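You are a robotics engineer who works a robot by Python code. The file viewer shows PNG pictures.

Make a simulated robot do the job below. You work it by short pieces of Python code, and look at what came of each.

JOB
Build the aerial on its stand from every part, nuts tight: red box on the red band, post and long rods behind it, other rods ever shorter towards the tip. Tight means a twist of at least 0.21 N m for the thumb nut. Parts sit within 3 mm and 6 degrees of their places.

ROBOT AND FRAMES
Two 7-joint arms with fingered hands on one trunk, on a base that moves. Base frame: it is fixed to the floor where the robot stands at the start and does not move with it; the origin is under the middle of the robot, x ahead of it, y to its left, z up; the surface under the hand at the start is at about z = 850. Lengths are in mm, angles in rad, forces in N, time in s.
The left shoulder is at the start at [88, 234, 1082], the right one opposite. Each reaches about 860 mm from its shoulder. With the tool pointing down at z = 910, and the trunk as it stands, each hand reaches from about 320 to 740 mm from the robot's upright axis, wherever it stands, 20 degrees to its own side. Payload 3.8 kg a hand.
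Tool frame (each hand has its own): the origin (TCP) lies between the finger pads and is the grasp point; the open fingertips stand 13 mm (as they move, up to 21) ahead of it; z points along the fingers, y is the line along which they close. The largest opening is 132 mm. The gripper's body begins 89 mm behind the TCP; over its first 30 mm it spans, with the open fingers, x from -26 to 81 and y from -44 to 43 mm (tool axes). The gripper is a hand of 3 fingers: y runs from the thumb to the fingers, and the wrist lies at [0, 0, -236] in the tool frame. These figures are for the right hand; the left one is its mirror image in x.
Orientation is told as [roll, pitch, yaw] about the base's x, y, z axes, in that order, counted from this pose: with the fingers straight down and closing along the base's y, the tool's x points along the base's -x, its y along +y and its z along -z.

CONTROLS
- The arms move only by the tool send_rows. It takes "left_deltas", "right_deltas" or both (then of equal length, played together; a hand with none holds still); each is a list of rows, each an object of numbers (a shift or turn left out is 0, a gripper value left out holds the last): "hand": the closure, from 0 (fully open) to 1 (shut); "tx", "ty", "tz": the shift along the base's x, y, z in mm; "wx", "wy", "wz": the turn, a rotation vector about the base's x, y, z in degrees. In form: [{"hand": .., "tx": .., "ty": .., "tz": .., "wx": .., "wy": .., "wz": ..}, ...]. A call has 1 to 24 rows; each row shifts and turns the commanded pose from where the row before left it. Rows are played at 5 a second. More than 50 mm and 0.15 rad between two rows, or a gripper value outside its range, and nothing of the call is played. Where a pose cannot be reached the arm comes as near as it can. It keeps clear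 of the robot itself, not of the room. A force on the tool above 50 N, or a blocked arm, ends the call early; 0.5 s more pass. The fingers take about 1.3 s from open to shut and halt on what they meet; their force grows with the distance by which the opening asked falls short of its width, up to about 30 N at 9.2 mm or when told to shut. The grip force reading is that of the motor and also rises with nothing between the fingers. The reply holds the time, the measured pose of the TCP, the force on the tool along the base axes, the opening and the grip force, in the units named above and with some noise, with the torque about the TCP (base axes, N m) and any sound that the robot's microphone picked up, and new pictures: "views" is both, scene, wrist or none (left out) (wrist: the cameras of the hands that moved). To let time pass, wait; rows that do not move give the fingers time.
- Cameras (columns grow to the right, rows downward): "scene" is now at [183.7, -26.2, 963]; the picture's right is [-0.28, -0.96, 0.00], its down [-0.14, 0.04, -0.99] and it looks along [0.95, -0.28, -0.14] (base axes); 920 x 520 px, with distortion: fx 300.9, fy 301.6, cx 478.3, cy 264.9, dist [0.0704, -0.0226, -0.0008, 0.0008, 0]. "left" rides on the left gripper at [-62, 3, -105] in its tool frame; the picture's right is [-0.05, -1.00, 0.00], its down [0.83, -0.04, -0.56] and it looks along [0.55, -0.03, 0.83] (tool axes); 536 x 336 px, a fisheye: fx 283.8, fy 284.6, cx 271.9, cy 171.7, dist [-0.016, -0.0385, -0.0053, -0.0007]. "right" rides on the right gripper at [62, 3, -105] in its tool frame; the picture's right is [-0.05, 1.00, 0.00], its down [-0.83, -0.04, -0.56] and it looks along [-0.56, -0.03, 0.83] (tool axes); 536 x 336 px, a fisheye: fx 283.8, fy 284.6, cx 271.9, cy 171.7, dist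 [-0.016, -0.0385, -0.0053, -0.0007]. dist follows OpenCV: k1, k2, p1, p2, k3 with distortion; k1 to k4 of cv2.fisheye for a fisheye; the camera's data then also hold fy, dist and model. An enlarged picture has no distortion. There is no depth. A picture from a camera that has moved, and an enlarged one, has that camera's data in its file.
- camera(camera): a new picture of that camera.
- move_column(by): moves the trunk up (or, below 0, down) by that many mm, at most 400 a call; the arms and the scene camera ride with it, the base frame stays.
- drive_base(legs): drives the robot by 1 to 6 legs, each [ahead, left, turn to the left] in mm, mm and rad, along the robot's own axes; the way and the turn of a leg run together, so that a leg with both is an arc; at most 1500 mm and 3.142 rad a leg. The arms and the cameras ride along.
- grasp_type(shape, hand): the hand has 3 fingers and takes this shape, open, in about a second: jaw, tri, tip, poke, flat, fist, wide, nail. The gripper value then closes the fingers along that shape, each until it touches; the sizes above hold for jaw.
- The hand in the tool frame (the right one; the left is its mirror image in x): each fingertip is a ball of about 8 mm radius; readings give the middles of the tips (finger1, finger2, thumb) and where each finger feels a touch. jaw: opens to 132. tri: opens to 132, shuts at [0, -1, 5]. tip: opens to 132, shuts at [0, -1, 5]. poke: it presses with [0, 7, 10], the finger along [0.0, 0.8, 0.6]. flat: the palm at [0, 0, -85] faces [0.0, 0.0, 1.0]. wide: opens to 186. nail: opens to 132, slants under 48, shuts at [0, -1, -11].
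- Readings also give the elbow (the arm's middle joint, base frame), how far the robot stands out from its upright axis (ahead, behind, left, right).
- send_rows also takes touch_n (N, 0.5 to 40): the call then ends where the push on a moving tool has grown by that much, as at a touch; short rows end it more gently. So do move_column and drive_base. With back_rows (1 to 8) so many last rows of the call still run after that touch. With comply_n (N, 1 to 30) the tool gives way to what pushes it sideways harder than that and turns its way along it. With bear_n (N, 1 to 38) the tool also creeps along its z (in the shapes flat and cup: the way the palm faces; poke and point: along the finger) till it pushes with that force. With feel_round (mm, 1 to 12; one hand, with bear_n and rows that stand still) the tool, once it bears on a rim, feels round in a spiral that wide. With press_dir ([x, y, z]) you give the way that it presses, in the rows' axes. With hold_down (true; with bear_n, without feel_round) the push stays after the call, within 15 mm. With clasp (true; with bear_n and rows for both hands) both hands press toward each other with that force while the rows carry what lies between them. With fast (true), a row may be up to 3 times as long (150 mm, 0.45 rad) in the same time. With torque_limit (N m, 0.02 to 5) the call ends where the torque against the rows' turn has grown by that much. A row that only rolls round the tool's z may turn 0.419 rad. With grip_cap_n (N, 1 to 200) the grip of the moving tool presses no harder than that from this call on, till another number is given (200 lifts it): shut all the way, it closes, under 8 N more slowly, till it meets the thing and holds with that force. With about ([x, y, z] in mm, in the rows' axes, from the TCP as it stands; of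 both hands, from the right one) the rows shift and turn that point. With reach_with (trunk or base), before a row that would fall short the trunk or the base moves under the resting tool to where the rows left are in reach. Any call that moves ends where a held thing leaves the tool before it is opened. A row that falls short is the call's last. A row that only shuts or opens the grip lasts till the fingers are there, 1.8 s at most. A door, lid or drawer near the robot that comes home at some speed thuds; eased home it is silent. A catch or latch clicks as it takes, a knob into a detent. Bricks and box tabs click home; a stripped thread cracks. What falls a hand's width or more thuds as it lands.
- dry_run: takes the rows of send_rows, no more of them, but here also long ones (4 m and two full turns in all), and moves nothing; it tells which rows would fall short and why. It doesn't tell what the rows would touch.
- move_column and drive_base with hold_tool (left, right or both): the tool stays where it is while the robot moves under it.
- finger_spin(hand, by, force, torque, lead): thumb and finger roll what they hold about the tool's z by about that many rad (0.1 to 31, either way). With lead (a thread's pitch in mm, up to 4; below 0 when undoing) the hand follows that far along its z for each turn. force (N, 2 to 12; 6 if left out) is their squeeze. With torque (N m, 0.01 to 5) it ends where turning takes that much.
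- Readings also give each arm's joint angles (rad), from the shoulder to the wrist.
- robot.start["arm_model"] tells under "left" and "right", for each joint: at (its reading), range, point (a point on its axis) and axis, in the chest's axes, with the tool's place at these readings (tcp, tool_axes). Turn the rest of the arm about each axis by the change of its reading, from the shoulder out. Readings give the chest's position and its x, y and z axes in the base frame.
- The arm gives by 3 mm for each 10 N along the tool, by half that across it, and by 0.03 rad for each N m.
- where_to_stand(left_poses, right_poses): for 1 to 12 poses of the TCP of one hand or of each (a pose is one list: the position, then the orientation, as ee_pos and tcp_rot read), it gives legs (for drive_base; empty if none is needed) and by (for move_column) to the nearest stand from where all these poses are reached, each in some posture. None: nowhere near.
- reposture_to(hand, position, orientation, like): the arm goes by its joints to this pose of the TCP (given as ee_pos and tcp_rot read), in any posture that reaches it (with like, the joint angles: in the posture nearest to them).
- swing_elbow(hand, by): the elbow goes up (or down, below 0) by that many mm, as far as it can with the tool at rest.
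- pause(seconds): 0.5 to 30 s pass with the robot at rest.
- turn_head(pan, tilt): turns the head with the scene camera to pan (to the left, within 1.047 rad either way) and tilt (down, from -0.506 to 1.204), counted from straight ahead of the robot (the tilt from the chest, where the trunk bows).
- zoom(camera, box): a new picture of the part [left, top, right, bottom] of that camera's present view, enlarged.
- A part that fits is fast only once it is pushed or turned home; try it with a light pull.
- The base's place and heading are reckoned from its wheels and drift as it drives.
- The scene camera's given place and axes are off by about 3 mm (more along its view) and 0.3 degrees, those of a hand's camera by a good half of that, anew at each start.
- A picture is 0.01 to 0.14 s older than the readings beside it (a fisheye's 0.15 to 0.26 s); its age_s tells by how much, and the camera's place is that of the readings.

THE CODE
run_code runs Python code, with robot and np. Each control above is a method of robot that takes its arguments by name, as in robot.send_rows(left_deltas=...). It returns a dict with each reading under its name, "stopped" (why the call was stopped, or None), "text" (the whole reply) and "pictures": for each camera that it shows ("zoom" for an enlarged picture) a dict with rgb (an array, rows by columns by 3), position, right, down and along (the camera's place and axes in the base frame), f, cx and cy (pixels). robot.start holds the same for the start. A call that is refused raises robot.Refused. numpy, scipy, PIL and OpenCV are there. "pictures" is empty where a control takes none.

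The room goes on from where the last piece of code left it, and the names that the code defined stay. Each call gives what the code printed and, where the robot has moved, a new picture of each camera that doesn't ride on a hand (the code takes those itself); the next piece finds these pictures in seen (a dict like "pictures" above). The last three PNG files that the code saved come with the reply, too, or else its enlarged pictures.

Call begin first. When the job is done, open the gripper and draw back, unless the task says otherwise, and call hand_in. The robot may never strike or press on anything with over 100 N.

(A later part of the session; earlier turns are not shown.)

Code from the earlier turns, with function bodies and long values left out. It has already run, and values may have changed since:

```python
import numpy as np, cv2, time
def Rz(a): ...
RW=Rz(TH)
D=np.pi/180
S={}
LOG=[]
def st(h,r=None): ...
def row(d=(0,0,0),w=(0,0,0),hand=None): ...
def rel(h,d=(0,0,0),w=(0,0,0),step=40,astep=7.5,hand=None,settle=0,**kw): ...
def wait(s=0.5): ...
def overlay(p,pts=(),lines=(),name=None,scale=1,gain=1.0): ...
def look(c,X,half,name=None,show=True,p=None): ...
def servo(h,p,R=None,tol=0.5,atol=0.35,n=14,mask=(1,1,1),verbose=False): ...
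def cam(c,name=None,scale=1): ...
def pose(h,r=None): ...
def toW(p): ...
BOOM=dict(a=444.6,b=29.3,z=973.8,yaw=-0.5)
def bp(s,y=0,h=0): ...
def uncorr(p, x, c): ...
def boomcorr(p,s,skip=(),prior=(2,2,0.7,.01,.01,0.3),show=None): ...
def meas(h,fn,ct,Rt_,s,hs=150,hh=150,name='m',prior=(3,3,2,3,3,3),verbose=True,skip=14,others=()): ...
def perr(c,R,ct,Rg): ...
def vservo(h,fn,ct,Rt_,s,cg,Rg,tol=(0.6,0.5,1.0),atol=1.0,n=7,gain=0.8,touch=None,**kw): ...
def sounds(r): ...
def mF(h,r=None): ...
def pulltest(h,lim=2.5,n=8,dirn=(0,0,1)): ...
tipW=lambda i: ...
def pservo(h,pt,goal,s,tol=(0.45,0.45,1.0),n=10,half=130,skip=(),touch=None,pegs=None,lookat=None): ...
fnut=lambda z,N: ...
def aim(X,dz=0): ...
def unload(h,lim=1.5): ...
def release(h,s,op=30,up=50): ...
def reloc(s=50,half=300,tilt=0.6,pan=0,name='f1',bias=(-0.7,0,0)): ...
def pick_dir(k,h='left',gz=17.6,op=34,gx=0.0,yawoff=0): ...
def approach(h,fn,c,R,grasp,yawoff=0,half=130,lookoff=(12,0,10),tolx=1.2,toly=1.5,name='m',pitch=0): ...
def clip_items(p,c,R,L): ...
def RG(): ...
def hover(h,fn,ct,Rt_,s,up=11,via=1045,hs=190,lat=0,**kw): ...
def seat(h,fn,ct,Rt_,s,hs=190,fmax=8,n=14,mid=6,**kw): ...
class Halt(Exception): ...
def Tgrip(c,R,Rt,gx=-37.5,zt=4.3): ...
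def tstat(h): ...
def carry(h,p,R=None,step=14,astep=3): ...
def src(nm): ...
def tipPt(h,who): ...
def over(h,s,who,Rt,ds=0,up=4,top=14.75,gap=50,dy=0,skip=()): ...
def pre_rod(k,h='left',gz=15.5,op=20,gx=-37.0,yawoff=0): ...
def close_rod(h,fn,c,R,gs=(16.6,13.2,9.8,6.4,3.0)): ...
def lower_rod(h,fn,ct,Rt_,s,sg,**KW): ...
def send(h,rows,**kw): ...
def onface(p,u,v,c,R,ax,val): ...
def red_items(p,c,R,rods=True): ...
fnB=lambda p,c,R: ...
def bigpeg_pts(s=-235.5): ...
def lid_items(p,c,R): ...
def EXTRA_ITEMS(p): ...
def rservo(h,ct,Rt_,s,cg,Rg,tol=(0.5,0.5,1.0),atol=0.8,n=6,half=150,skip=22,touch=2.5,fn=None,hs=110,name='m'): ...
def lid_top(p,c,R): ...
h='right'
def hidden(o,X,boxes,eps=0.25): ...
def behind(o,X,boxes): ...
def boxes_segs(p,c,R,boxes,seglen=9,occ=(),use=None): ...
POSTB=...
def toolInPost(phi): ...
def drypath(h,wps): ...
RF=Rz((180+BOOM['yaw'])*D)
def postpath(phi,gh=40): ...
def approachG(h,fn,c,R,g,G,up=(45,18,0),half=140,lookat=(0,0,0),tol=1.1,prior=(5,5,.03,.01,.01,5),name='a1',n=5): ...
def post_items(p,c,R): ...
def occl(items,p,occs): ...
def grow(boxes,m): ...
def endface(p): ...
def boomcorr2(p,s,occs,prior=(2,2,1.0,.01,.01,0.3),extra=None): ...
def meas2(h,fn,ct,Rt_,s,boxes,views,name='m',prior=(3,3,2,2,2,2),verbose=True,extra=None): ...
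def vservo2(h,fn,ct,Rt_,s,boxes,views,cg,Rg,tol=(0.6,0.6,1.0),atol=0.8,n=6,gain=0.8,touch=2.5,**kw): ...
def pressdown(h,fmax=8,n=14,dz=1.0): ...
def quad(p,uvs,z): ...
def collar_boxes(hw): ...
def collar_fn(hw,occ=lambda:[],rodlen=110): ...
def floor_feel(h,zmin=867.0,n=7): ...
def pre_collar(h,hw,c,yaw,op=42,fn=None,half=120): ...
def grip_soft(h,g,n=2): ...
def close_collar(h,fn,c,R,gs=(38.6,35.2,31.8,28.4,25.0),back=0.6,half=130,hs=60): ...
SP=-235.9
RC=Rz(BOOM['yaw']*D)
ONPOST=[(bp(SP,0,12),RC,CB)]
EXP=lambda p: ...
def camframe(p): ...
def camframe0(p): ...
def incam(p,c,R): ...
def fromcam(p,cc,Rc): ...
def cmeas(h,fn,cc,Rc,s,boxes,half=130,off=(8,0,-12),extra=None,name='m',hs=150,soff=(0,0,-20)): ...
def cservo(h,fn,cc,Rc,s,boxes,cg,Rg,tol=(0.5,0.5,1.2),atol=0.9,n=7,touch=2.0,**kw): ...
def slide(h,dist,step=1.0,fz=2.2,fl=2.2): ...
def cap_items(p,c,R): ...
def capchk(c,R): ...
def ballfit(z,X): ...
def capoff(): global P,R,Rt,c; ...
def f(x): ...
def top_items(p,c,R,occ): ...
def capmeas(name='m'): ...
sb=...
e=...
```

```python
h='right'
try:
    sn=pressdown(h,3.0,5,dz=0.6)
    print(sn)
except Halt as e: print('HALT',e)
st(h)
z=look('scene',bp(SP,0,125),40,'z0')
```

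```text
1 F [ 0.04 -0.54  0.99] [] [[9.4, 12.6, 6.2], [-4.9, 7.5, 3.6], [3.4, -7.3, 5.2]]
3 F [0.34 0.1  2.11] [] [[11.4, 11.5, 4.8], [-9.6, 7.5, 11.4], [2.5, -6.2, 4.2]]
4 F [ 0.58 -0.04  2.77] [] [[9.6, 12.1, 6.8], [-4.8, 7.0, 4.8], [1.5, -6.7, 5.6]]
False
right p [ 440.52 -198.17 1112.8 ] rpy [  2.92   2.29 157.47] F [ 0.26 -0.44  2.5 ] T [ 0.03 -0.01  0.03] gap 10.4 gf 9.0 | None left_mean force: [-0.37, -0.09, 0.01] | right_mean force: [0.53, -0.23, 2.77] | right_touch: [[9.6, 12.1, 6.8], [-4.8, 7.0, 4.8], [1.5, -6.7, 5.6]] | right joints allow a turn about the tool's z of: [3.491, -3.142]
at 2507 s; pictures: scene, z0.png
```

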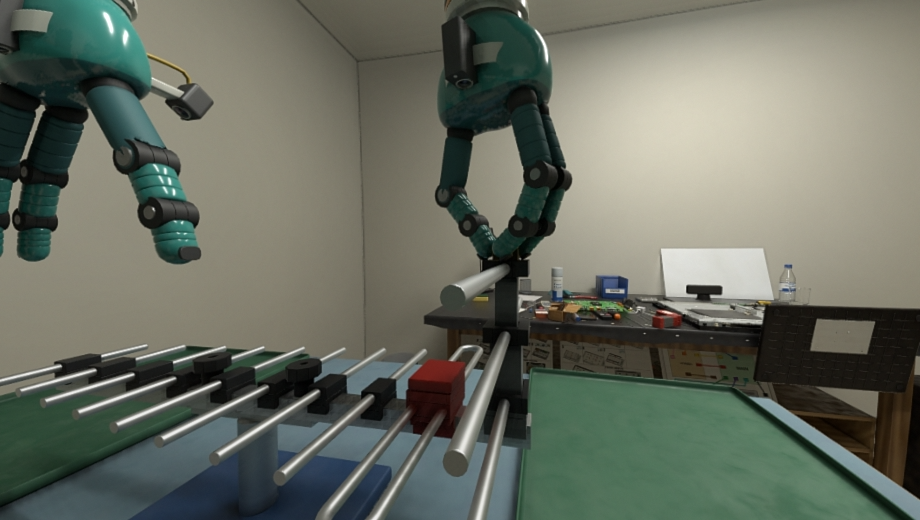

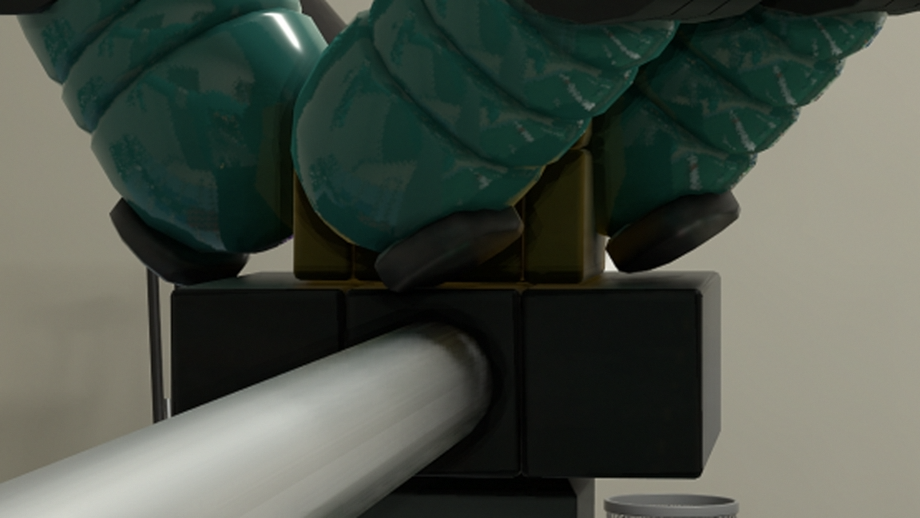

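```python
try:
    for g in (13,17,21,30):
        grip_soft(h,g); st(h)
    r=send(h,[row((0,0,12)),row((0,0,12)),row(),row()])
    st(h)
except Halt as e: print('HALT',e)
z=look('scene',bp(SP,0,125),40,'z0')
z2=look('right',bp(SP,0,125),50,'z1')
```

```text
right p [ 440.49 -198.08 1112.6 ] rpy [  2.92   2.29 157.47] F [0.34 0.23 2.2 ] T [-0.03 -0.02 -0.04] gap 13.2 gf 0.1 | None left_mean force: [0.15, 0.06, 0.02] | right_mean force: [0.28, -0.45, 2.34] | right_touch: [[8.5, 13.0, 6.5], -, [2.9, -11.8, 9.6]] | right joints allow a turn about the tool's z of: [3.491, -3.142]
right p [ 439.45 -198.76 1111.2 ] rpy [  3.15   2.29 157.59] F [-0.54  0.02  1.3 ] T [ 0.02 -0.05 -0.02] gap 18.3 gf 0.0 | None left_mean force: [0.26, 0.06, -0.01] | right_mean force: [-0.13, -0.13, 0.86] | right_touch: [[9.5, 12.8, 6.7], -, -] | right joints allow a turn about the tool's z of: [3.491, -3.142]
right p [ 439.52 -198.63 1111.2 ] rpy [  2.98   2.23 157.47] F [ 0.79  0.17 -0.6 ] T [ 0.02 -0.    0.01] gap 20.9 gf 0.2 | None left_mean force: [0.04, -0.31, 0.1] | right_mean force: [0.15, -0.1, 0.49] | right joints allow a turn about the tool's z of: [3.491, -3.142]
right p [ 439.39 -198.57 1111.1 ] rpy [  3.09   2.29 157.7 ] F [0.19 0.07 0.  ] T [-0.02 -0.02 -0.03] gap 30.8 gf 0.1 | None left_mean force: [0.13, -0.07, 0.18] | right_mean force: [-0.14, -0.04, 0.41] | right joints allow a turn about the tool's z of: [3.491, -3.142]
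right p [ 439.72 -199.83 1135.5 ] rpy [  2.98   2.29 157.7 ] F [-0.35  0.41  0.6 ] T [ 0.02  0.02 -0.02] gap 30.8 gf 0.1 | None left_mean force: [-0.02, -0.07, -0.43] | right_mean force: [-0.02, -0.35, 0.59] | right joints allow a turn about the tool's z of: [2.967, -3.142]
at 2511 s; pictures: scene, z0.png, z1.png
```

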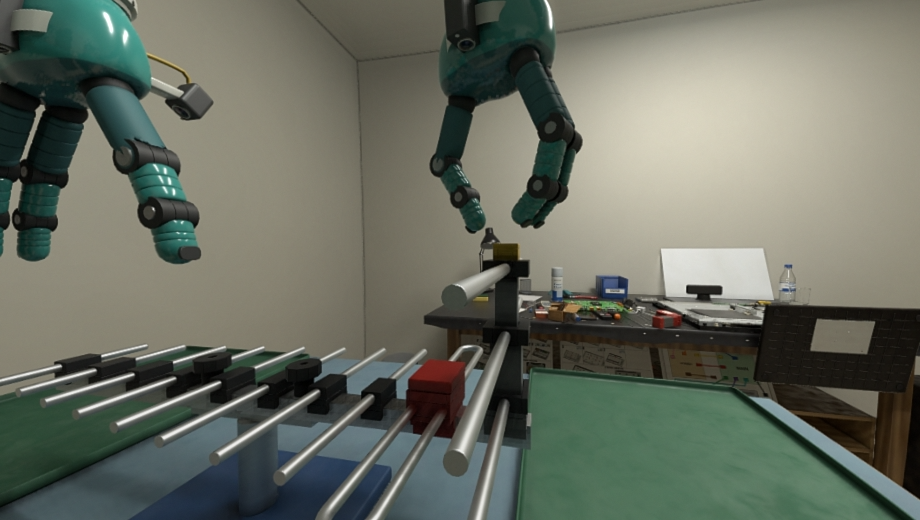

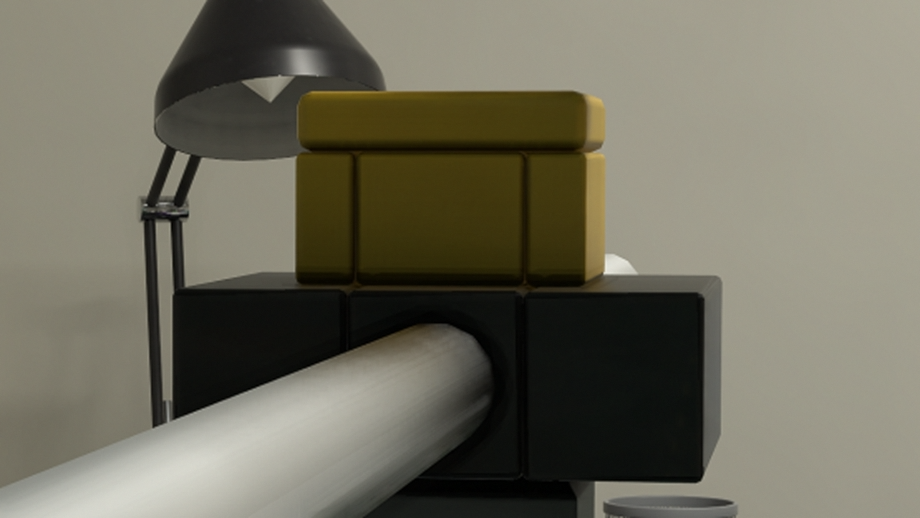

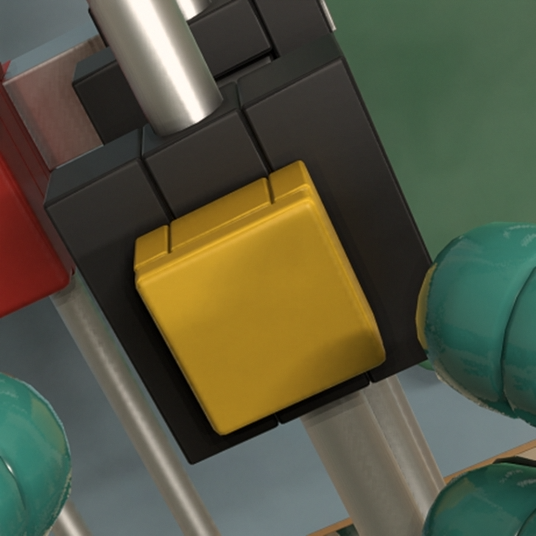

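```python
try:
    grip_soft(h,45)
    p,R=pose(h); t=tipPt(h,'thumb'); print(t, p+R@t)
    goal=np.array([443.2,-203.5,bp(SP,0,136)[2]+11+6])
    d=goal-(p+R@t); print(d)
    carry(h,p+d,R); 
    servo(h,p+d,R,tol=0.7,n=5,verbose=True)
    p,R=pose(h); print(p+R@tipPt(h,'thumb'))
except Halt as e: print('HALT',e)
z=look('scene',bp(SP,0,135),40,'z0')
z2=look('right',bp(SP,0,135),50,'z1')
```

```text
[  0.3 -31.7   3.8] [ 452.16 -170.78 1129.81]
[ -8.96 -32.72  -2.61]
HALT grip changed: None
at 2514 s; pictures: scene, z0.png, z1.png
```

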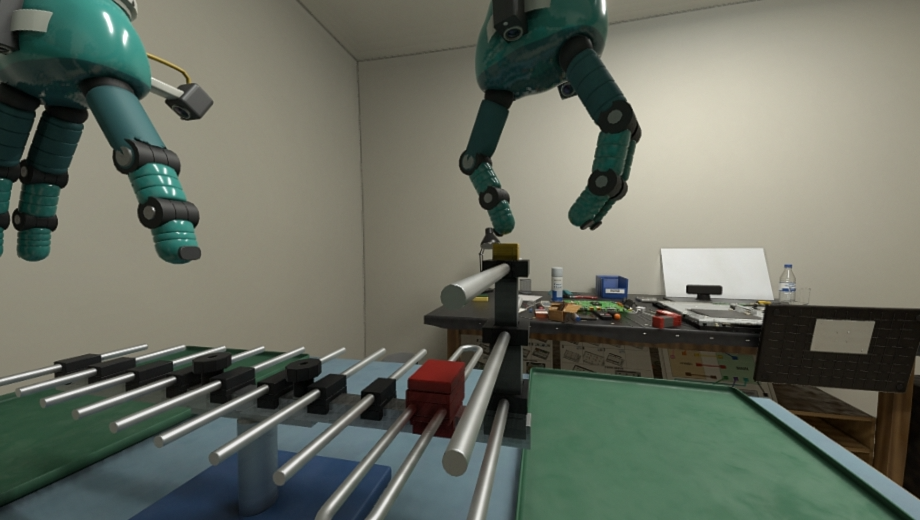

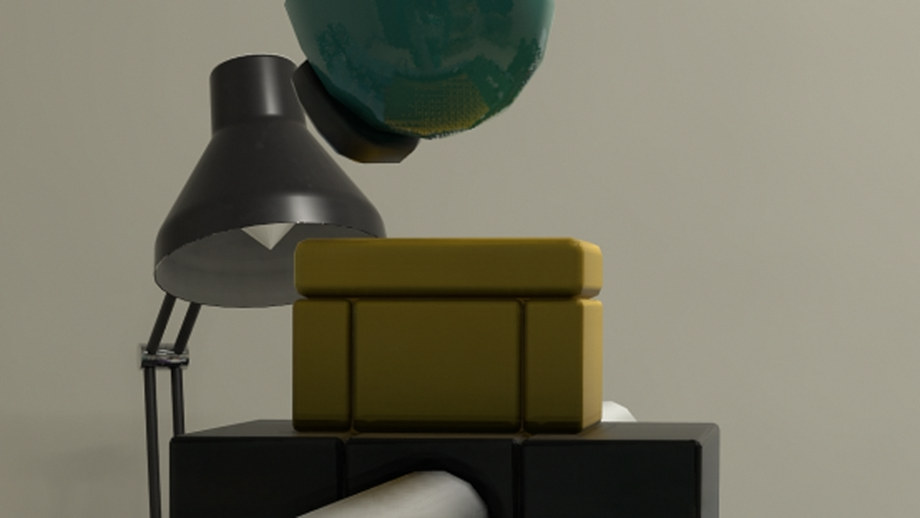

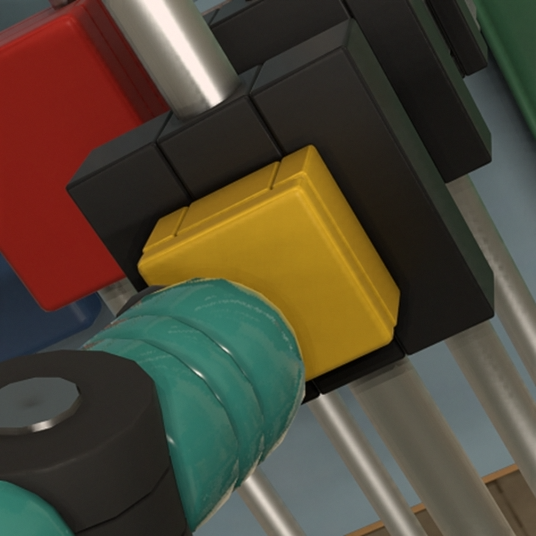

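```python
try:
    p,R=pose(h); print(p+R@tipPt(h,'thumb'))
    goal=np.array([441.8,-206.0,bp(SP,0,136)[2]+11+4])
    d=goal-(p+R@tipPt(h,'thumb')); print(d)
    servo(h,p+d,R,tol=0.7,n=6,verbose=True)
    p,R=pose(h); print(p+R@tipPt(h,'thumb'))
except Halt as e: print('HALT',e)
z=look('scene',bp(SP,0,135),40,'z0')
z2=look('right',bp(SP,0,135),50,'z1')
```

```text
[ 444.39 -201.25 1126.54]
[-2.59 -4.75 -1.34]
servo 5 [ 0.19 -0.28 -0.84] [-0.    0.   -0.06]
[ 441.58 -205.7  1126.04]
at 2517 s; pictures: scene, z0.png, z1.png
```

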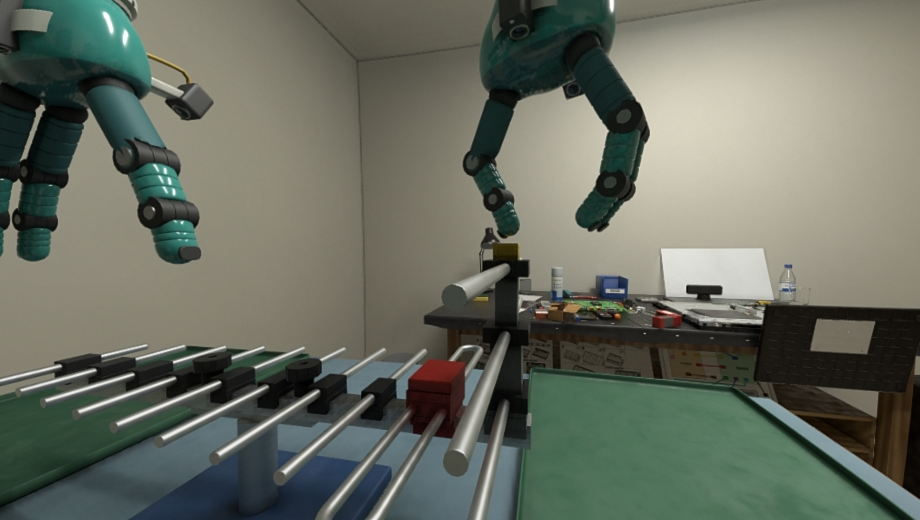

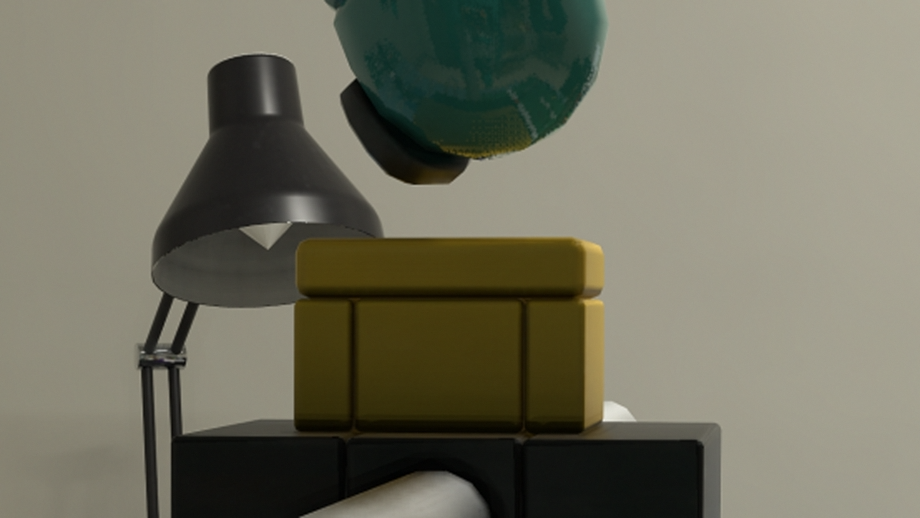

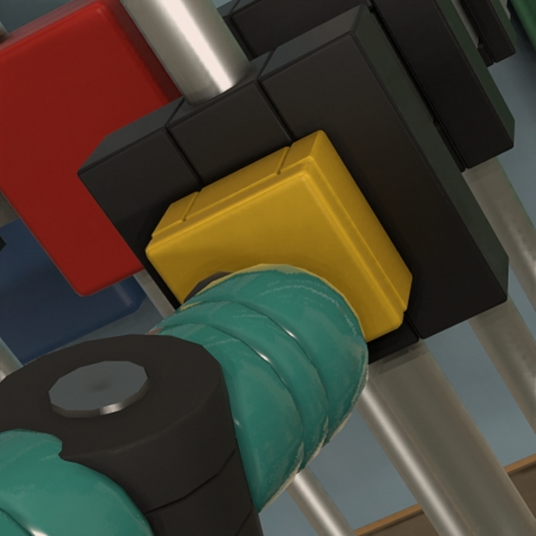

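```python
try:
    sn=pressdown(h,6.0,16,dz=0.8)
    print(sn)
except Halt as e: print('HALT',e)
st(h)
z=look('scene',bp(SP,0,135),40,'z0')
```

```text
7 F [-0.01  0.04  2.97] [] [None, None, [-4.5, -34.5, 13.7]]
8 F [0.22 0.04 5.49] [] [None, None, [-4.3, -34.7, 14.6]]
9 F [0.5  0.02 6.67] [] [None, None, [-5.7, -35.4, 13.5]]
False
right p [ 430.8  -233.99 1126.1 ] rpy [  2.69   2.23 157.53] F [ 0.92 -0.21  6.4 ] T [ 0.26 -0.07 -0.03] gap 46.2 gf 0.1 | None left_mean force: [0.01, -0.13, -0.24] | right_mean force: [0.48, -0.15, 6.67] | right_touch: [-, -, [-5.7, -35.4, 13.5]] | right joints allow a turn about the tool's z of: [3.491, -3.142]
at 2526 s; pictures: scene, z0.png
```

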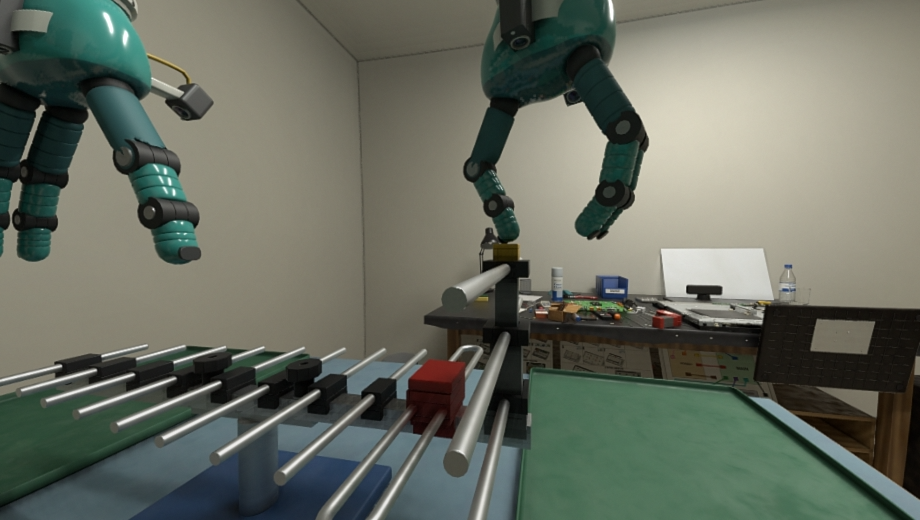

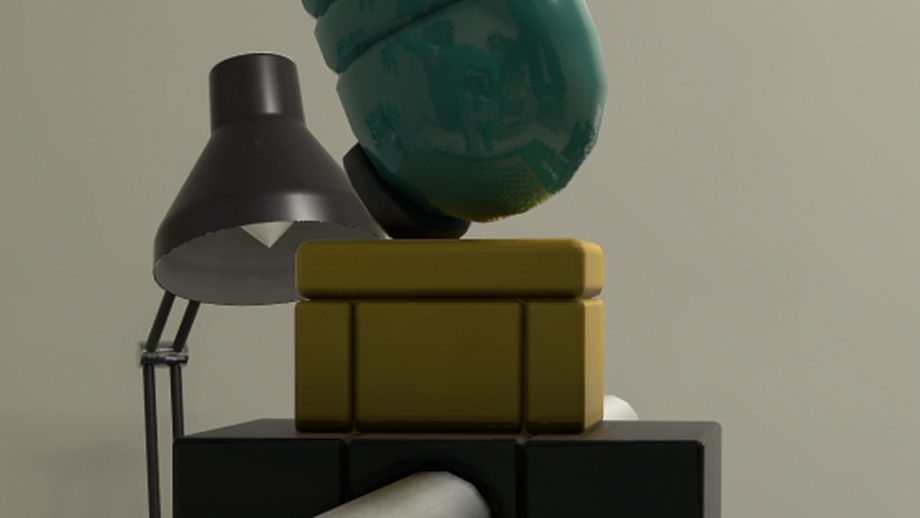

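```python
for i,r in enumerate(LOG):
    t=r.get('text','')
    ls=[l for l in t.split('\n') if 'heard' in l.lower()]
    if ls:
        print(i, r.get('time'), ls, 'L',r.get('left_mean force') or r.get('left_force'), 'R', r.get('right_mean force') or r.get('right_force'))
print(LOG[-1]['text'])
```

```text
612 None ['heard: snap'] L [1.36, -0.03, 3.58] R [0.0, 0.07, -0.13]
618 None ['heard: pop'] L None R None
977 None ['heard: snap'] L [0.21, 0.51, 2.98] R [0.15, 0.06, -0.09]
1037 None ['heard: snap'] L [-0.11, -0.15, 2.84] R [-0.04, 0.23, 0.1]
1063 None ['heard: thud'] L None R None
1211 None ['heard: snap'] L [-0.69, 0.31, 2.31] R [0.14, 0.03, 0.09]
1282 None ['heard: snap'] L [0.98, 0.25, 6.68] R [-0.15, 0.4, -0.17]
1394 None ['heard: snap'] L [-0.83, -0.57, 5.0] R [0.18, 0.08, 0.24]
1491 None ['heard: snap'] L [-0.65, 0.0, 1.68] R [0.21, 0.24, -0.02]
1550 None ['heard: snap'] L [-1.87, 0.4, 5.13] R [0.2, 0.2, 0.0]
1602 None ['heard: snap'] L [-0.26, 1.89, 2.67] R [-0.27, 0.16, 0.07]
1676 None ['heard: snap'] L [0.48, -0.15, -0.08] R [-0.05, -0.18, -0.2]
1783 None ['heard: snap'] L [-0.34, 0.07, 0.32] R [-0.37, -0.48, 5.33]
2061 None ['heard: pop'] L [0.03, 0.12, -0.09] R [0.27, -0.11, -0.14]
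2091 None ['heard: snap'] L [-0.01, 0.19, -0.18] R [0.16, 0.08, 5.13]
2176 None ['heard: pop'] L [0.17, 0.05, -0.09] R [0.06, -0.39, -0.22]
2199 None ['heard: snap'] L [0.05, 0.28, 0.07] R [-0.36, -0.5, 4.02]
time_s: 2526.4
left_ee_pos: [349.4, -68.4, 1110.3]
left_tcp_rot: [-0.001, -0.002, -0.341]
left_contact_force: [-1.0, -0.1, 0.3]
left_mean force: [0.01, -0.13, -0.24]
left_ft_torque: [0.01, 0.0, -0.02]
left_finger_gap: 131.9
left_finger_force: 0.0
left_shape: jaw
left_fingertips: [[-11.9, 73.3, 5.4], [12.0, 74.4, 5.2], [-0.2, -75.0, 3.7]]
left_joint angles: [1.463, 1.595, -0.857, 2.117, -1.175, 1.775, -0.628]
left_elbow: [237.2, 203.8, 1273.3]
right_ee_pos: [324.1, -368.5, 1126.1]
right_tcp_rot: [0.047, 0.039, 2.413]
right_contact_force: [0.8, -0.5, 6.4]
right_mean force: [0.48, -0.15, 6.67]
right_ft_torque: [0.22, -0.15, -0.03]
right_finger_gap: 46.2
right_finger_force: 0.1
right_shape: jaw
right_fingertips: [[12.1, 31.3, 5.6], [-12.4, 29.8, 4.9], [0.3, -32.2, 4.4]]
right_touch: [-, -, [-5.7, -35.4, 13.5]]
right_joint angles: [2.0, 0.59, -1.248, 1.506, -1.255, 1.747, 0.199]
right_elbow: [150.4, -593.9, 1315.2]
right joints allow a turn about the tool's z of: [3.491, -3.142]
trunk travel left (down, up): [-478.0, 3.0]
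robot x, y, heading: [-73.6, -243.4, -0.335]
stands out: [498.0, 280.0, 595.0, 321.0]
chest position: [-87.8, -239.7, 1180.6]
chest axes: [[0.9351, -0.3271, -0.1367], [0.3302, 0.9439, 0.0], [0.129, -0.0451, 0.9906]]
head pan, tilt: [0.201, 0.052]
at 2526 s; pictures: none, as the robot has not moved
```

```python
try:
    for i in range(6):
        r=send(h,[row((0,0,-0.6)),row(),row(),row(),row()]); F=mF(h)
        print(i,F,pose(h)[0],sounds(r),S.get('right_touch'))
        if sounds(r) or F[2]>10.5 or np.hypot(F[0],F[1])>2: break
except Halt as e: print('HALT',e)
z=look('scene',bp(SP,0,135),40,'z0')
```

```text
0 [0.57 0.41 7.44] [ 430.73 -233.8  1126.6 ] [] [None, None, [-5.3, -35.4, 13.5]]
   >>> 2528.7 ['heard: snap']
1 [ 0.42 -0.41  9.67] [ 430.92 -233.73 1126.  ] ['heard: snap'] [None, None, [-4.7, -35.1, 14.1]]
at 2529 s; pictures: scene, z0.png
```

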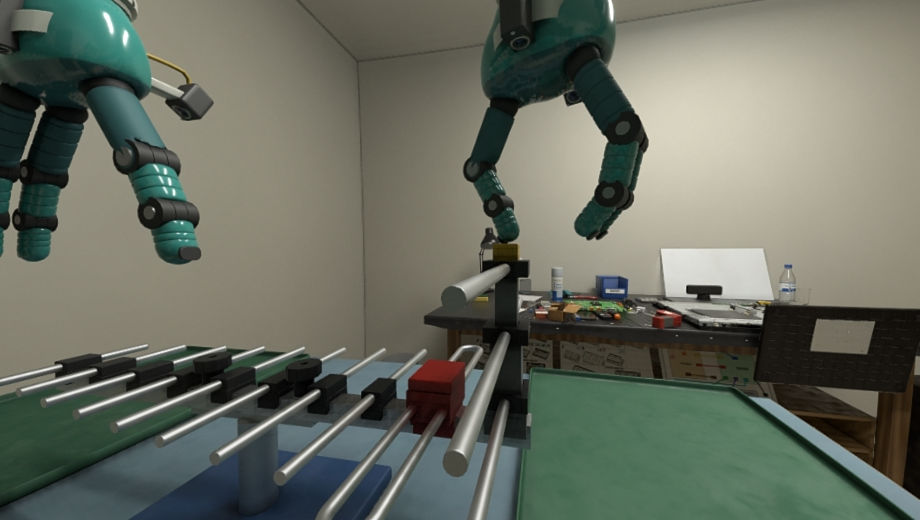

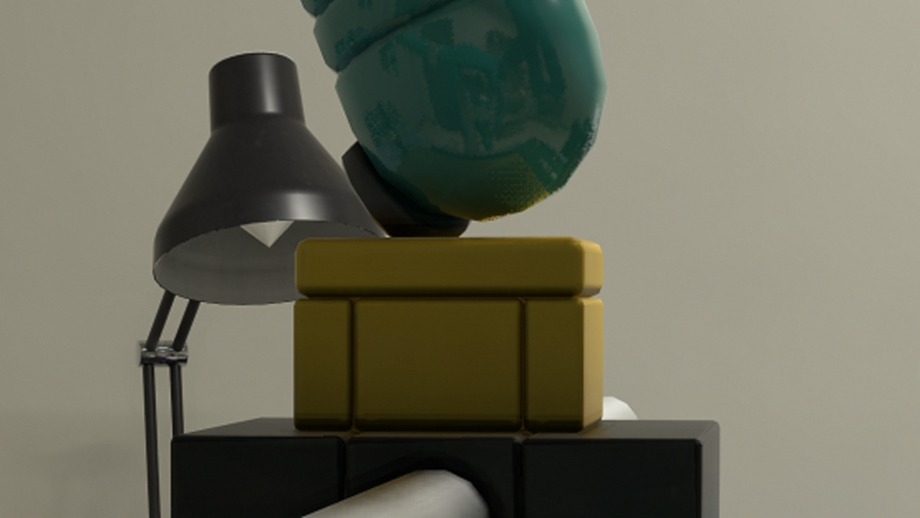

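```python
try:
    r=send(h,[row((0,0,10)),row((0,0,20)),row(),row()])
    st(h)
except Halt as e: print('HALT',e)
for i in range(1780,len(LOG)):
    r=LOG[i]; F=r.get('right_mean force'); FL=r.get('left_mean force')
    if (F is not None and F[2]>2.5) or (FL is not None and FL[2]>2.5):
        print(i,r.get('time_s'),'R',F,r.get('right_ee_pos'),r.get('right_finger_gap'),'L',FL)
print(POSTB); print(ONPOST); print(RF,RC)
```

```text
right p [ 430.25 -233.33 1150.9 ] rpy [  3.38   2.23 157.59] F [ 0.03 -0.09  0.3 ] T [0.03 0.04 0.01] gap 45.0 gf 0.1 | None left_mean force: [0.11, -0.32, -0.25] | right_mean force: [-0.27, 0.06, 0.11] | right joints allow a turn about the tool's z of: [3.491, -3.142]
1782 1936.3 R [0.19, -0.7, 2.65] [344.0, -350.8, 1012.7] 21.1 L [-0.14, -0.13, -0.09]
1783 1937.2 R [-0.37, -0.48, 5.33] [344.0, -350.9, 1012.7] 21.1 L [-0.34, 0.07, 0.32]
1784 1938.1 R [-0.36, -0.1, 2.85] [344.0, -351.0, 1012.8] 21.1 L [-0.19, -0.18, -0.08]
1785 1939.0 R [-0.46, -0.18, 3.17] [344.0, -351.0, 1012.8] 21.1 L [0.1, -0.22, 0.17]
1911 2075.4 R [-0.12, -0.32, 5.66] [344.8, -346.4, 1010.9] 48.4 L [0.14, 0.04, -0.12]
1912 2076.4 R [-0.39, -0.84, 7.88] [344.7, -346.7, 1010.9] 46.9 L [-0.13, -0.09, 0.06]
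1913 2077.9 R [-0.33, -0.02, 7.55] [345.0, -346.5, 1010.9] 48.5 L [-0.15, 0.1, -0.06]
1914 2078.4 R [0.27, 0.18, 7.31] [345.0, -346.4, 1010.9] 48.5 L [0.21, 0.42, -0.15]
1915 2078.9 R [0.18, -0.1, 6.89] [344.9, -346.3, 1010.8] 48.7 L [-0.09, 0.13, -0.22]
1916 2079.4 R [0.08, -0.13, 7.21] [344.8, -346.6, 1010.9] 47.5 L [-0.29, 0.38, -0.06]
1917 2079.9 R [-0.49, -0.35, 7.44] [344.8, -346.6, 1010.9] 47.7 L [-0.2, 0.2, 0.0]
1918 2080.5 R [0.23, 0.09, 7.26] [344.9, -346.4, 1010.9] 48.7 L [0.29, 0.16, 0.05]
1919 2081.0 R [0.09, 0.11, 7.17] [345.0, -346.5, 1010.9] 47.9 L [-0.13, -0.55, -0.16]
1920 2082.1 R [0.9, -0.5, 8.64] [344.7, -346.2, 1010.5] 49.0 L [-0.19, 0.23, 0.09]
1921 2082.6 R [0.98, 0.22, 7.82] [345.3, -346.2, 1010.3] 49.2 L [-0.11, -0.06, -0.02]
1922 2083.1 R [0.68, -0.42, 8.21] [345.4, -346.5, 1010.5] 48.1 L [-0.42, -0.12, -0.04]
1923 2084.0 R [1.13, -0.5, 7.2] [345.4, -346.5, 1010.6] 48.1 L [-0.04, 0.19, 0.23]
1924 2084.5 R [1.56, 0.03, 7.07] [345.4, -346.4, 1010.6] 48.3 L [0.03, 0.23, 0.1]
1925 2085.1 R [1.3, -0.24, 7.03] [345.4, -346.4, 1010.6] 48.3 L [0.11, -0.29, 0.36]
1926 2086.1 R [1.72, 0.1, 6.79] [345.1, -347.2, 1010.4] 48.8 L [-0.37, 0.24, 0.14]
1927 2086.6 R [1.79, 0.35, 6.87] [345.0, -347.0, 1010.3] 49.0 L [0.14, 0.21, 0.12]
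1928 2087.1 R [1.6, 0.2, 6.85] [345.0, -346.9, 1010.3] 49.2 L [-0.7, -0.48, -0.23]
1929 2088.0 R [0.9, -0.32, 6.81] [344.7, -347.1, 1010.3] 47.8 L [0.02, 0.26, 0.39]
1930 2088.5 R [1.24, -0.22, 7.19] [344.7, -347.0, 1010.2] 47.8 L [-0.21, -0.24, -0.01]
1931 2089.0 R [1.57, 0.25, 6.54] [344.9, -347.0, 1010.2] 48.9 L [-0.27, -0.24, -0.06]
1932 2090.3 R [0.53, 0.08, 7.13] [345.2, -347.4, 1010.2] 48.5 L [-0.02, -0.03, 0.14]
1933 2090.8 R [0.75, 0.34, 7.19] [345.2, -347.2, 1010.1] 48.8 L [-0.05, -0.21, -0.43]
1934 2091.4 R [0.85, 0.02, 6.93] [345.2, -347.2, 1010.1] 48.9 L [-0.02, 0.24, 0.3]
1935 2092.3 R [0.3, 0.1, 6.61] [344.7, -347.1, 1010.0] 48.6 L [-0.07, -0.18, -0.01]
1936 2092.8 R [0.4, 0.31, 6.79] [344.8, -347.0, 1010.0] 48.8 L [-0.01, -0.26, -0.29]
1937 2093.3 R [1.04, 0.07, 6.9] [344.7, -347.1, 1010.0] 47.9 L [0.14, -0.33, -0.05]
1938 2094.3 R [-0.07, 0.23, 6.66] [345.1, -347.2, 1010.1] 47.9 L [0.19, 0.01, 0.27]
1939 2095.5 R [0.15, 1.01, 8.35] [345.3, -347.2, 1009.9] 48.8 L [-0.09, -0.39, -0.18]
1940 2096.3 R [0.26, -0.36, 8.51] [344.8, -347.1, 1009.9] 48.2 L [0.1, -0.12, 0.18]
1941 2097.2 R [-0.17, 0.39, 10.59] [345.4, -347.2, 1010.2] 48.5 L [0.13, -0.04, 0.13]
1942 2098.1 R [-0.21, 0.55, 10.07] [345.5, -347.3, 1010.3] 47.7 L [-0.11, -0.08, -0.47]
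1943 2099.0 R [-0.21, 0.11, 12.43] [345.6, -347.2, 1010.2] 48.7 L [-0.41, 0.19, 0.36]
1944 2100.0 R [-0.15, 0.1, 12.33] [345.6, -347.3, 1010.2] 48.0 L [-0.04, 0.0, -0.04]
1991 2150.5 R [0.22, -0.41, 2.52] [399.0, -532.6, 867.9] 33.0 L [0.04, -0.3, -0.07]
2039 2202.9 R [0.82, -0.51, 4.49] [347.6, -344.6, 1100.2] 30.6 L [0.28, 0.14, 0.12]
2041 2204.5 R [0.29, -0.35, 4.54] [347.6, -344.5, 1100.2] 30.6 L [0.35, -0.09, 0.02]
2091 2246.7 R [0.16, 0.08, 5.13] [346.7, -345.0, 1049.8] 30.6 L [-0.01, 0.19, -0.18]
2092 2247.6 R [0.1, -0.08, 3.16] [346.6, -344.8, 1050.0] 30.7 L [-0.06, 0.11, -0.04]
2104 2258.4 R [0.04, -0.28, 4.18] [345.5, -343.3, 1049.9] 30.7 L [0.1, -0.06, -0.01]
2105 2259.3 R [0.37, -0.62, 4.29] [345.5, -343.2, 1050.0] 30.7 L [-0.07, -0.27, 0.02]
2106 2260.2 R [-0.22, -0.67, 6.62] [345.5, -343.2, 1049.8] 30.7 L [-0.12, 0.01, -0.07]
2107 2261.1 R [-1.06, -1.79, 7.08] [345.2, -343.1, 1050.4] 30.7 L [-0.11, 0.23, 0.06]
2108 2262.2 R [-0.66, -1.67, 9.06] [345.2, -343.0, 1050.2] 30.8 L [0.05, -0.09, -0.14]
2109 2263.2 R [-1.02, -2.11, 8.55] [345.2, -343.0, 1050.2] 30.7 L [-0.03, 0.05, 0.32]
2110 2264.1 R [-0.98, -2.22, 8.46] [345.2, -343.0, 1050.2] 30.7 L [0.06, -0.03, -0.23]
2111 2265.0 R [-1.01, -1.44, 4.76] [345.4, -342.7, 1050.6] 30.7 L [-0.28, 0.16, -0.26]
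2112 2265.9 R [-0.33, -0.92, 4.17] [345.3, -342.8, 1050.6] 30.7 L [-0.12, -0.08, -0.01]
2113 2266.8 R [-0.12, -0.81, 4.1] [345.3, -342.8, 1050.6] 30.7 L [-0.19, -0.13, -0.26]
2114 2267.7 R [0.79, 0.22, 2.73] [345.0, -343.3, 1050.8] 30.2 L [0.18, -0.49, -0.37]
2199 2351.1 R [-0.36, -0.5, 4.02] [343.6, -341.7, 1100.7] 30.3 L [0.05, 0.28, 0.07]
2341 2506.6 R [0.53, -0.23, 2.77] [345.1, -337.9, 1112.8] 10.4 L [-0.37, -0.09, 0.01]
2362 2524.4 R [0.0, 0.04, 2.97] [324.0, -369.8, 1127.6] 44.2 L [-0.19, -0.12, -0.25]
2363 2525.5 R [0.22, -0.03, 5.49] [324.4, -368.5, 1126.3] 45.7 L [0.19, 0.13, -0.14]
2364 2526.4 R [0.48, -0.15, 6.67] [324.1, -368.5, 1126.1] 46.2 L [0.01, -0.13, -0.24]
2365 2527.5 R [0.67, 0.2, 7.44] [324.1, -368.3, 1126.6] 44.7 L [0.0, -0.1, 0.15]
2366 2528.7 R [0.26, -0.52, 9.67] [324.3, -368.3, 1126.0] 45.7 L [-0.01, -0.06, 0.04]
[((-16, -16, 0), (16, 16, 12)), ((-12, -12, 12), (12, 12, 62)), ((-8.5, -8.5, 62), (8.5, 8.5, 112)), ((-5, -5, 112), (5, 5, 132)), ((9.4, -16, -8), (14, 16, 0)), ((-14, -16, -8), (-9.4, 16, 0))]
[(array([ 441.72, -206.08,  986.2 ]), array([[ 1.  ,  0.01,  0.  ],
       [-0.01,  1.  , -0.  ],
       [-0.  ,  0.  ,  1.  ]]), [((-17, 12.7, 0), (17, 17, 12)), ((-17, -17, 0), (17, -12.7, 12)), ((12.7, -12.7, 0), (17, 12.7, 12)), ((-17, -12.7, 0), (-12.7, 12.7, 12)), ((17, -4, 2), (150, 4, 10)), ((-150, -4, 2), (-17, 4, 10))]), (array([ 441.72, -206.08, 1036.2 ]), array([[ 1.  ,  0.01,  0.  ],
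       [-0.01,  1.  , -0.  ],
       [-0.  ,  0.  ,  1.  ]]), [((-17, 9.2, 0), (17, 17, 12)), ((-17, -17, 0), (17, -9.2, 12)), ((9.2, -9.2, 0), (17, 9.2, 12)), ((-17, -9.2, 0), (-9.2, 9.2, 12)), ((17, -4, 2), (150, 4, 10)), ((-150, -4, 2), (-17, 4, 10))]), (array([ 441.72, -206.08, 1086.2 ]), array([[ 1.  ,  0.01,  0.  ],
       [-0.01,  1.  , -0.  ],
       [-0.  ,  0.  ,  1.  ]]), [((-17, 5.7, 0), (17, 17, 12)), ((-17, -17, 0), (17, -5.7, 12)), ((5.7, -5.7, 0), (17, 5.7, 12)), ((-17, -5.7, 0), (-5.7, 5.7, 12)), ((17, -4, 2), (150, 4, 10)), ((-150, -4, 2), (-17, 4, 10))])]
[[-1.   -0.01  0.  ]
 [ 0.01 -1.    0.  ]
 [ 0.    0.    1.  ]] [[ 1.    0.01  0.  ]
 [-0.01  1.   -0.  ]
 [-0.    0.    1.  ]]
at 2530 s; pictures: scene
```

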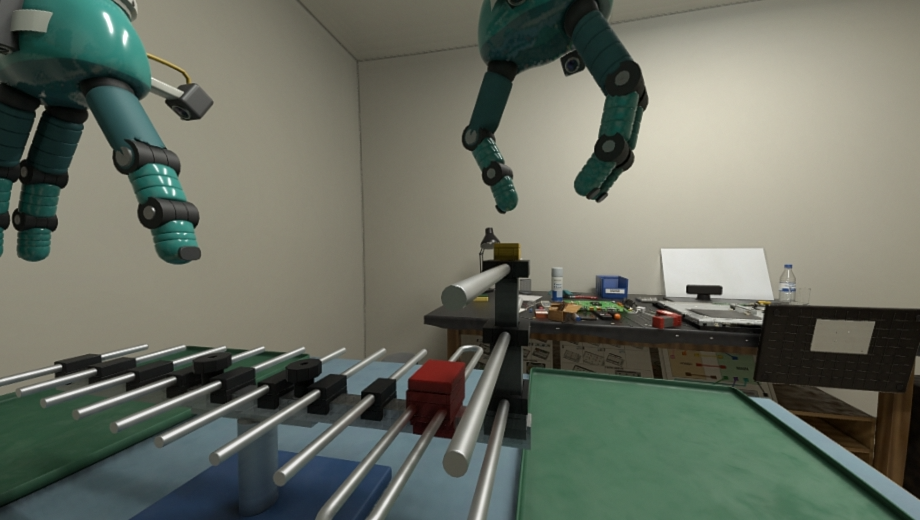

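```python
def sOf(pb):
    pw=RW.T@np.array(pb,float); q=Rz(-BOOM['yaw']*D)@(pw-bp(0)); return np.round([q[1],q[0],q[2]],1)
print(len(LOG), LOG[0].get('time_s'))
for i,r in enumerate(LOG):
    t=r.get('text','')
    ls=[l for l in t.split('\n') if any(k in l.lower() for k in ('heard','snap','pop','click'))]
    if ls:
        print(i, r.get('time_s'), ls, 'L',sOf(r['left_ee_pos']) if 'left_ee_pos' in r else None, r.get('left_finger_gap'), 'R', sOf(r['right_ee_pos']) if 'right_ee_pos' in r else None)
ts=np.array([r.get('time_s',np.nan) for r in LOG],float)
print([(i,ts[i],ts[i+1]) for i in range(len(ts)-1) if ts[i+1]-ts[i]>15])
print(EXP)
```

```text
2368 14.0
612 653.6 ['heard: snap'] L [126.4   0.1  14.5] 15.0 R [-170.7   46.7  125. ]
618 658.9 ['heard: pop'] L [127.3  -0.   16.3] 14.8 R [-170.9   46.6  124.9]
977 1055.5 ['heard: snap'] L [176.    3.2  16.1] 14.9 R [-280.1    8.9  125.1]
1037 1112.3 ['heard: snap'] L [-124.6   -1.1   14.8] 14.5 R [-362.8   -9.6  135.3]
1063 1141.3 ['heard: thud'] L [263.6 141.3  71.5] 0.0 R [-363.9   -9.7  136.8]
1211 1343.6 ['heard: snap'] L [44.4  1.6 32.4] 50.4 R [-363.2   -7.9  136.7]
1282 1412.9 ['heard: snap'] L [-55.3  -0.7  32.6] 50.5 R [-363.1   -7.8  136.4]
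1394 1523.1 ['heard: snap'] L [53.7  2.4 34.6] 50.5 R [-304.8   -7.6  136.9]
1491 1617.8 ['heard: snap'] L [-47.4  -0.7  34.3] 49.6 R [-422.4  -96.   136.9]
1550 1685.1 ['heard: snap'] L [-180.9   -1.8   19.5] 32.0 R [-511.5  -50.9  136.2]
1602 1736.1 ['heard: snap'] L [221.1  -0.7  14. ] 14.4 R [-512.2  -50.2  136.5]
1676 1814.2 ['heard: snap'] L [-183.2   -2.7   34.8] 41.6 R [-512.2  -51.   135.7]
1783 1937.2 ['heard: snap'] L [ 70.  -64.3 135.9] 131.9 R [-247.5   -1.    38.5]
2061 2220.2 ['heard: pop'] L [121.8 -96.3 135.1] 131.9 R [-240.2   -1.7  111.9]
2091 2246.7 ['heard: snap'] L [121.9 -96.4 134.9] 131.9 R [-241.    -0.5   75.6]
2176 2330.4 ['heard: pop'] L [121.9 -96.2 135.2] 131.9 R [-239.5   -1.2  143.6]
2199 2351.1 ['heard: snap'] L [121.8 -96.4 135. ] 131.9 R [-239.    -4.5  126.5]
2366 2528.7 ['heard: snap'] L [ 19.8 -92.4 136.1] 131.9 R [-270.6  -13.6  151.8]
[(332, np.float64(370.8), np.float64(389.9)), (333, np.float64(389.9), np.float64(447.7)), (702, np.float64(766.0), np.float64(793.0)), (704, np.float64(793.6), np.float64(853.0)), (1161, np.float64(1275.3), np.float64(1295.3))]
<function <lambda> at 0x7f0bde4e1bc0>
at 2530 s; pictures: none, as the robot has not moved
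```

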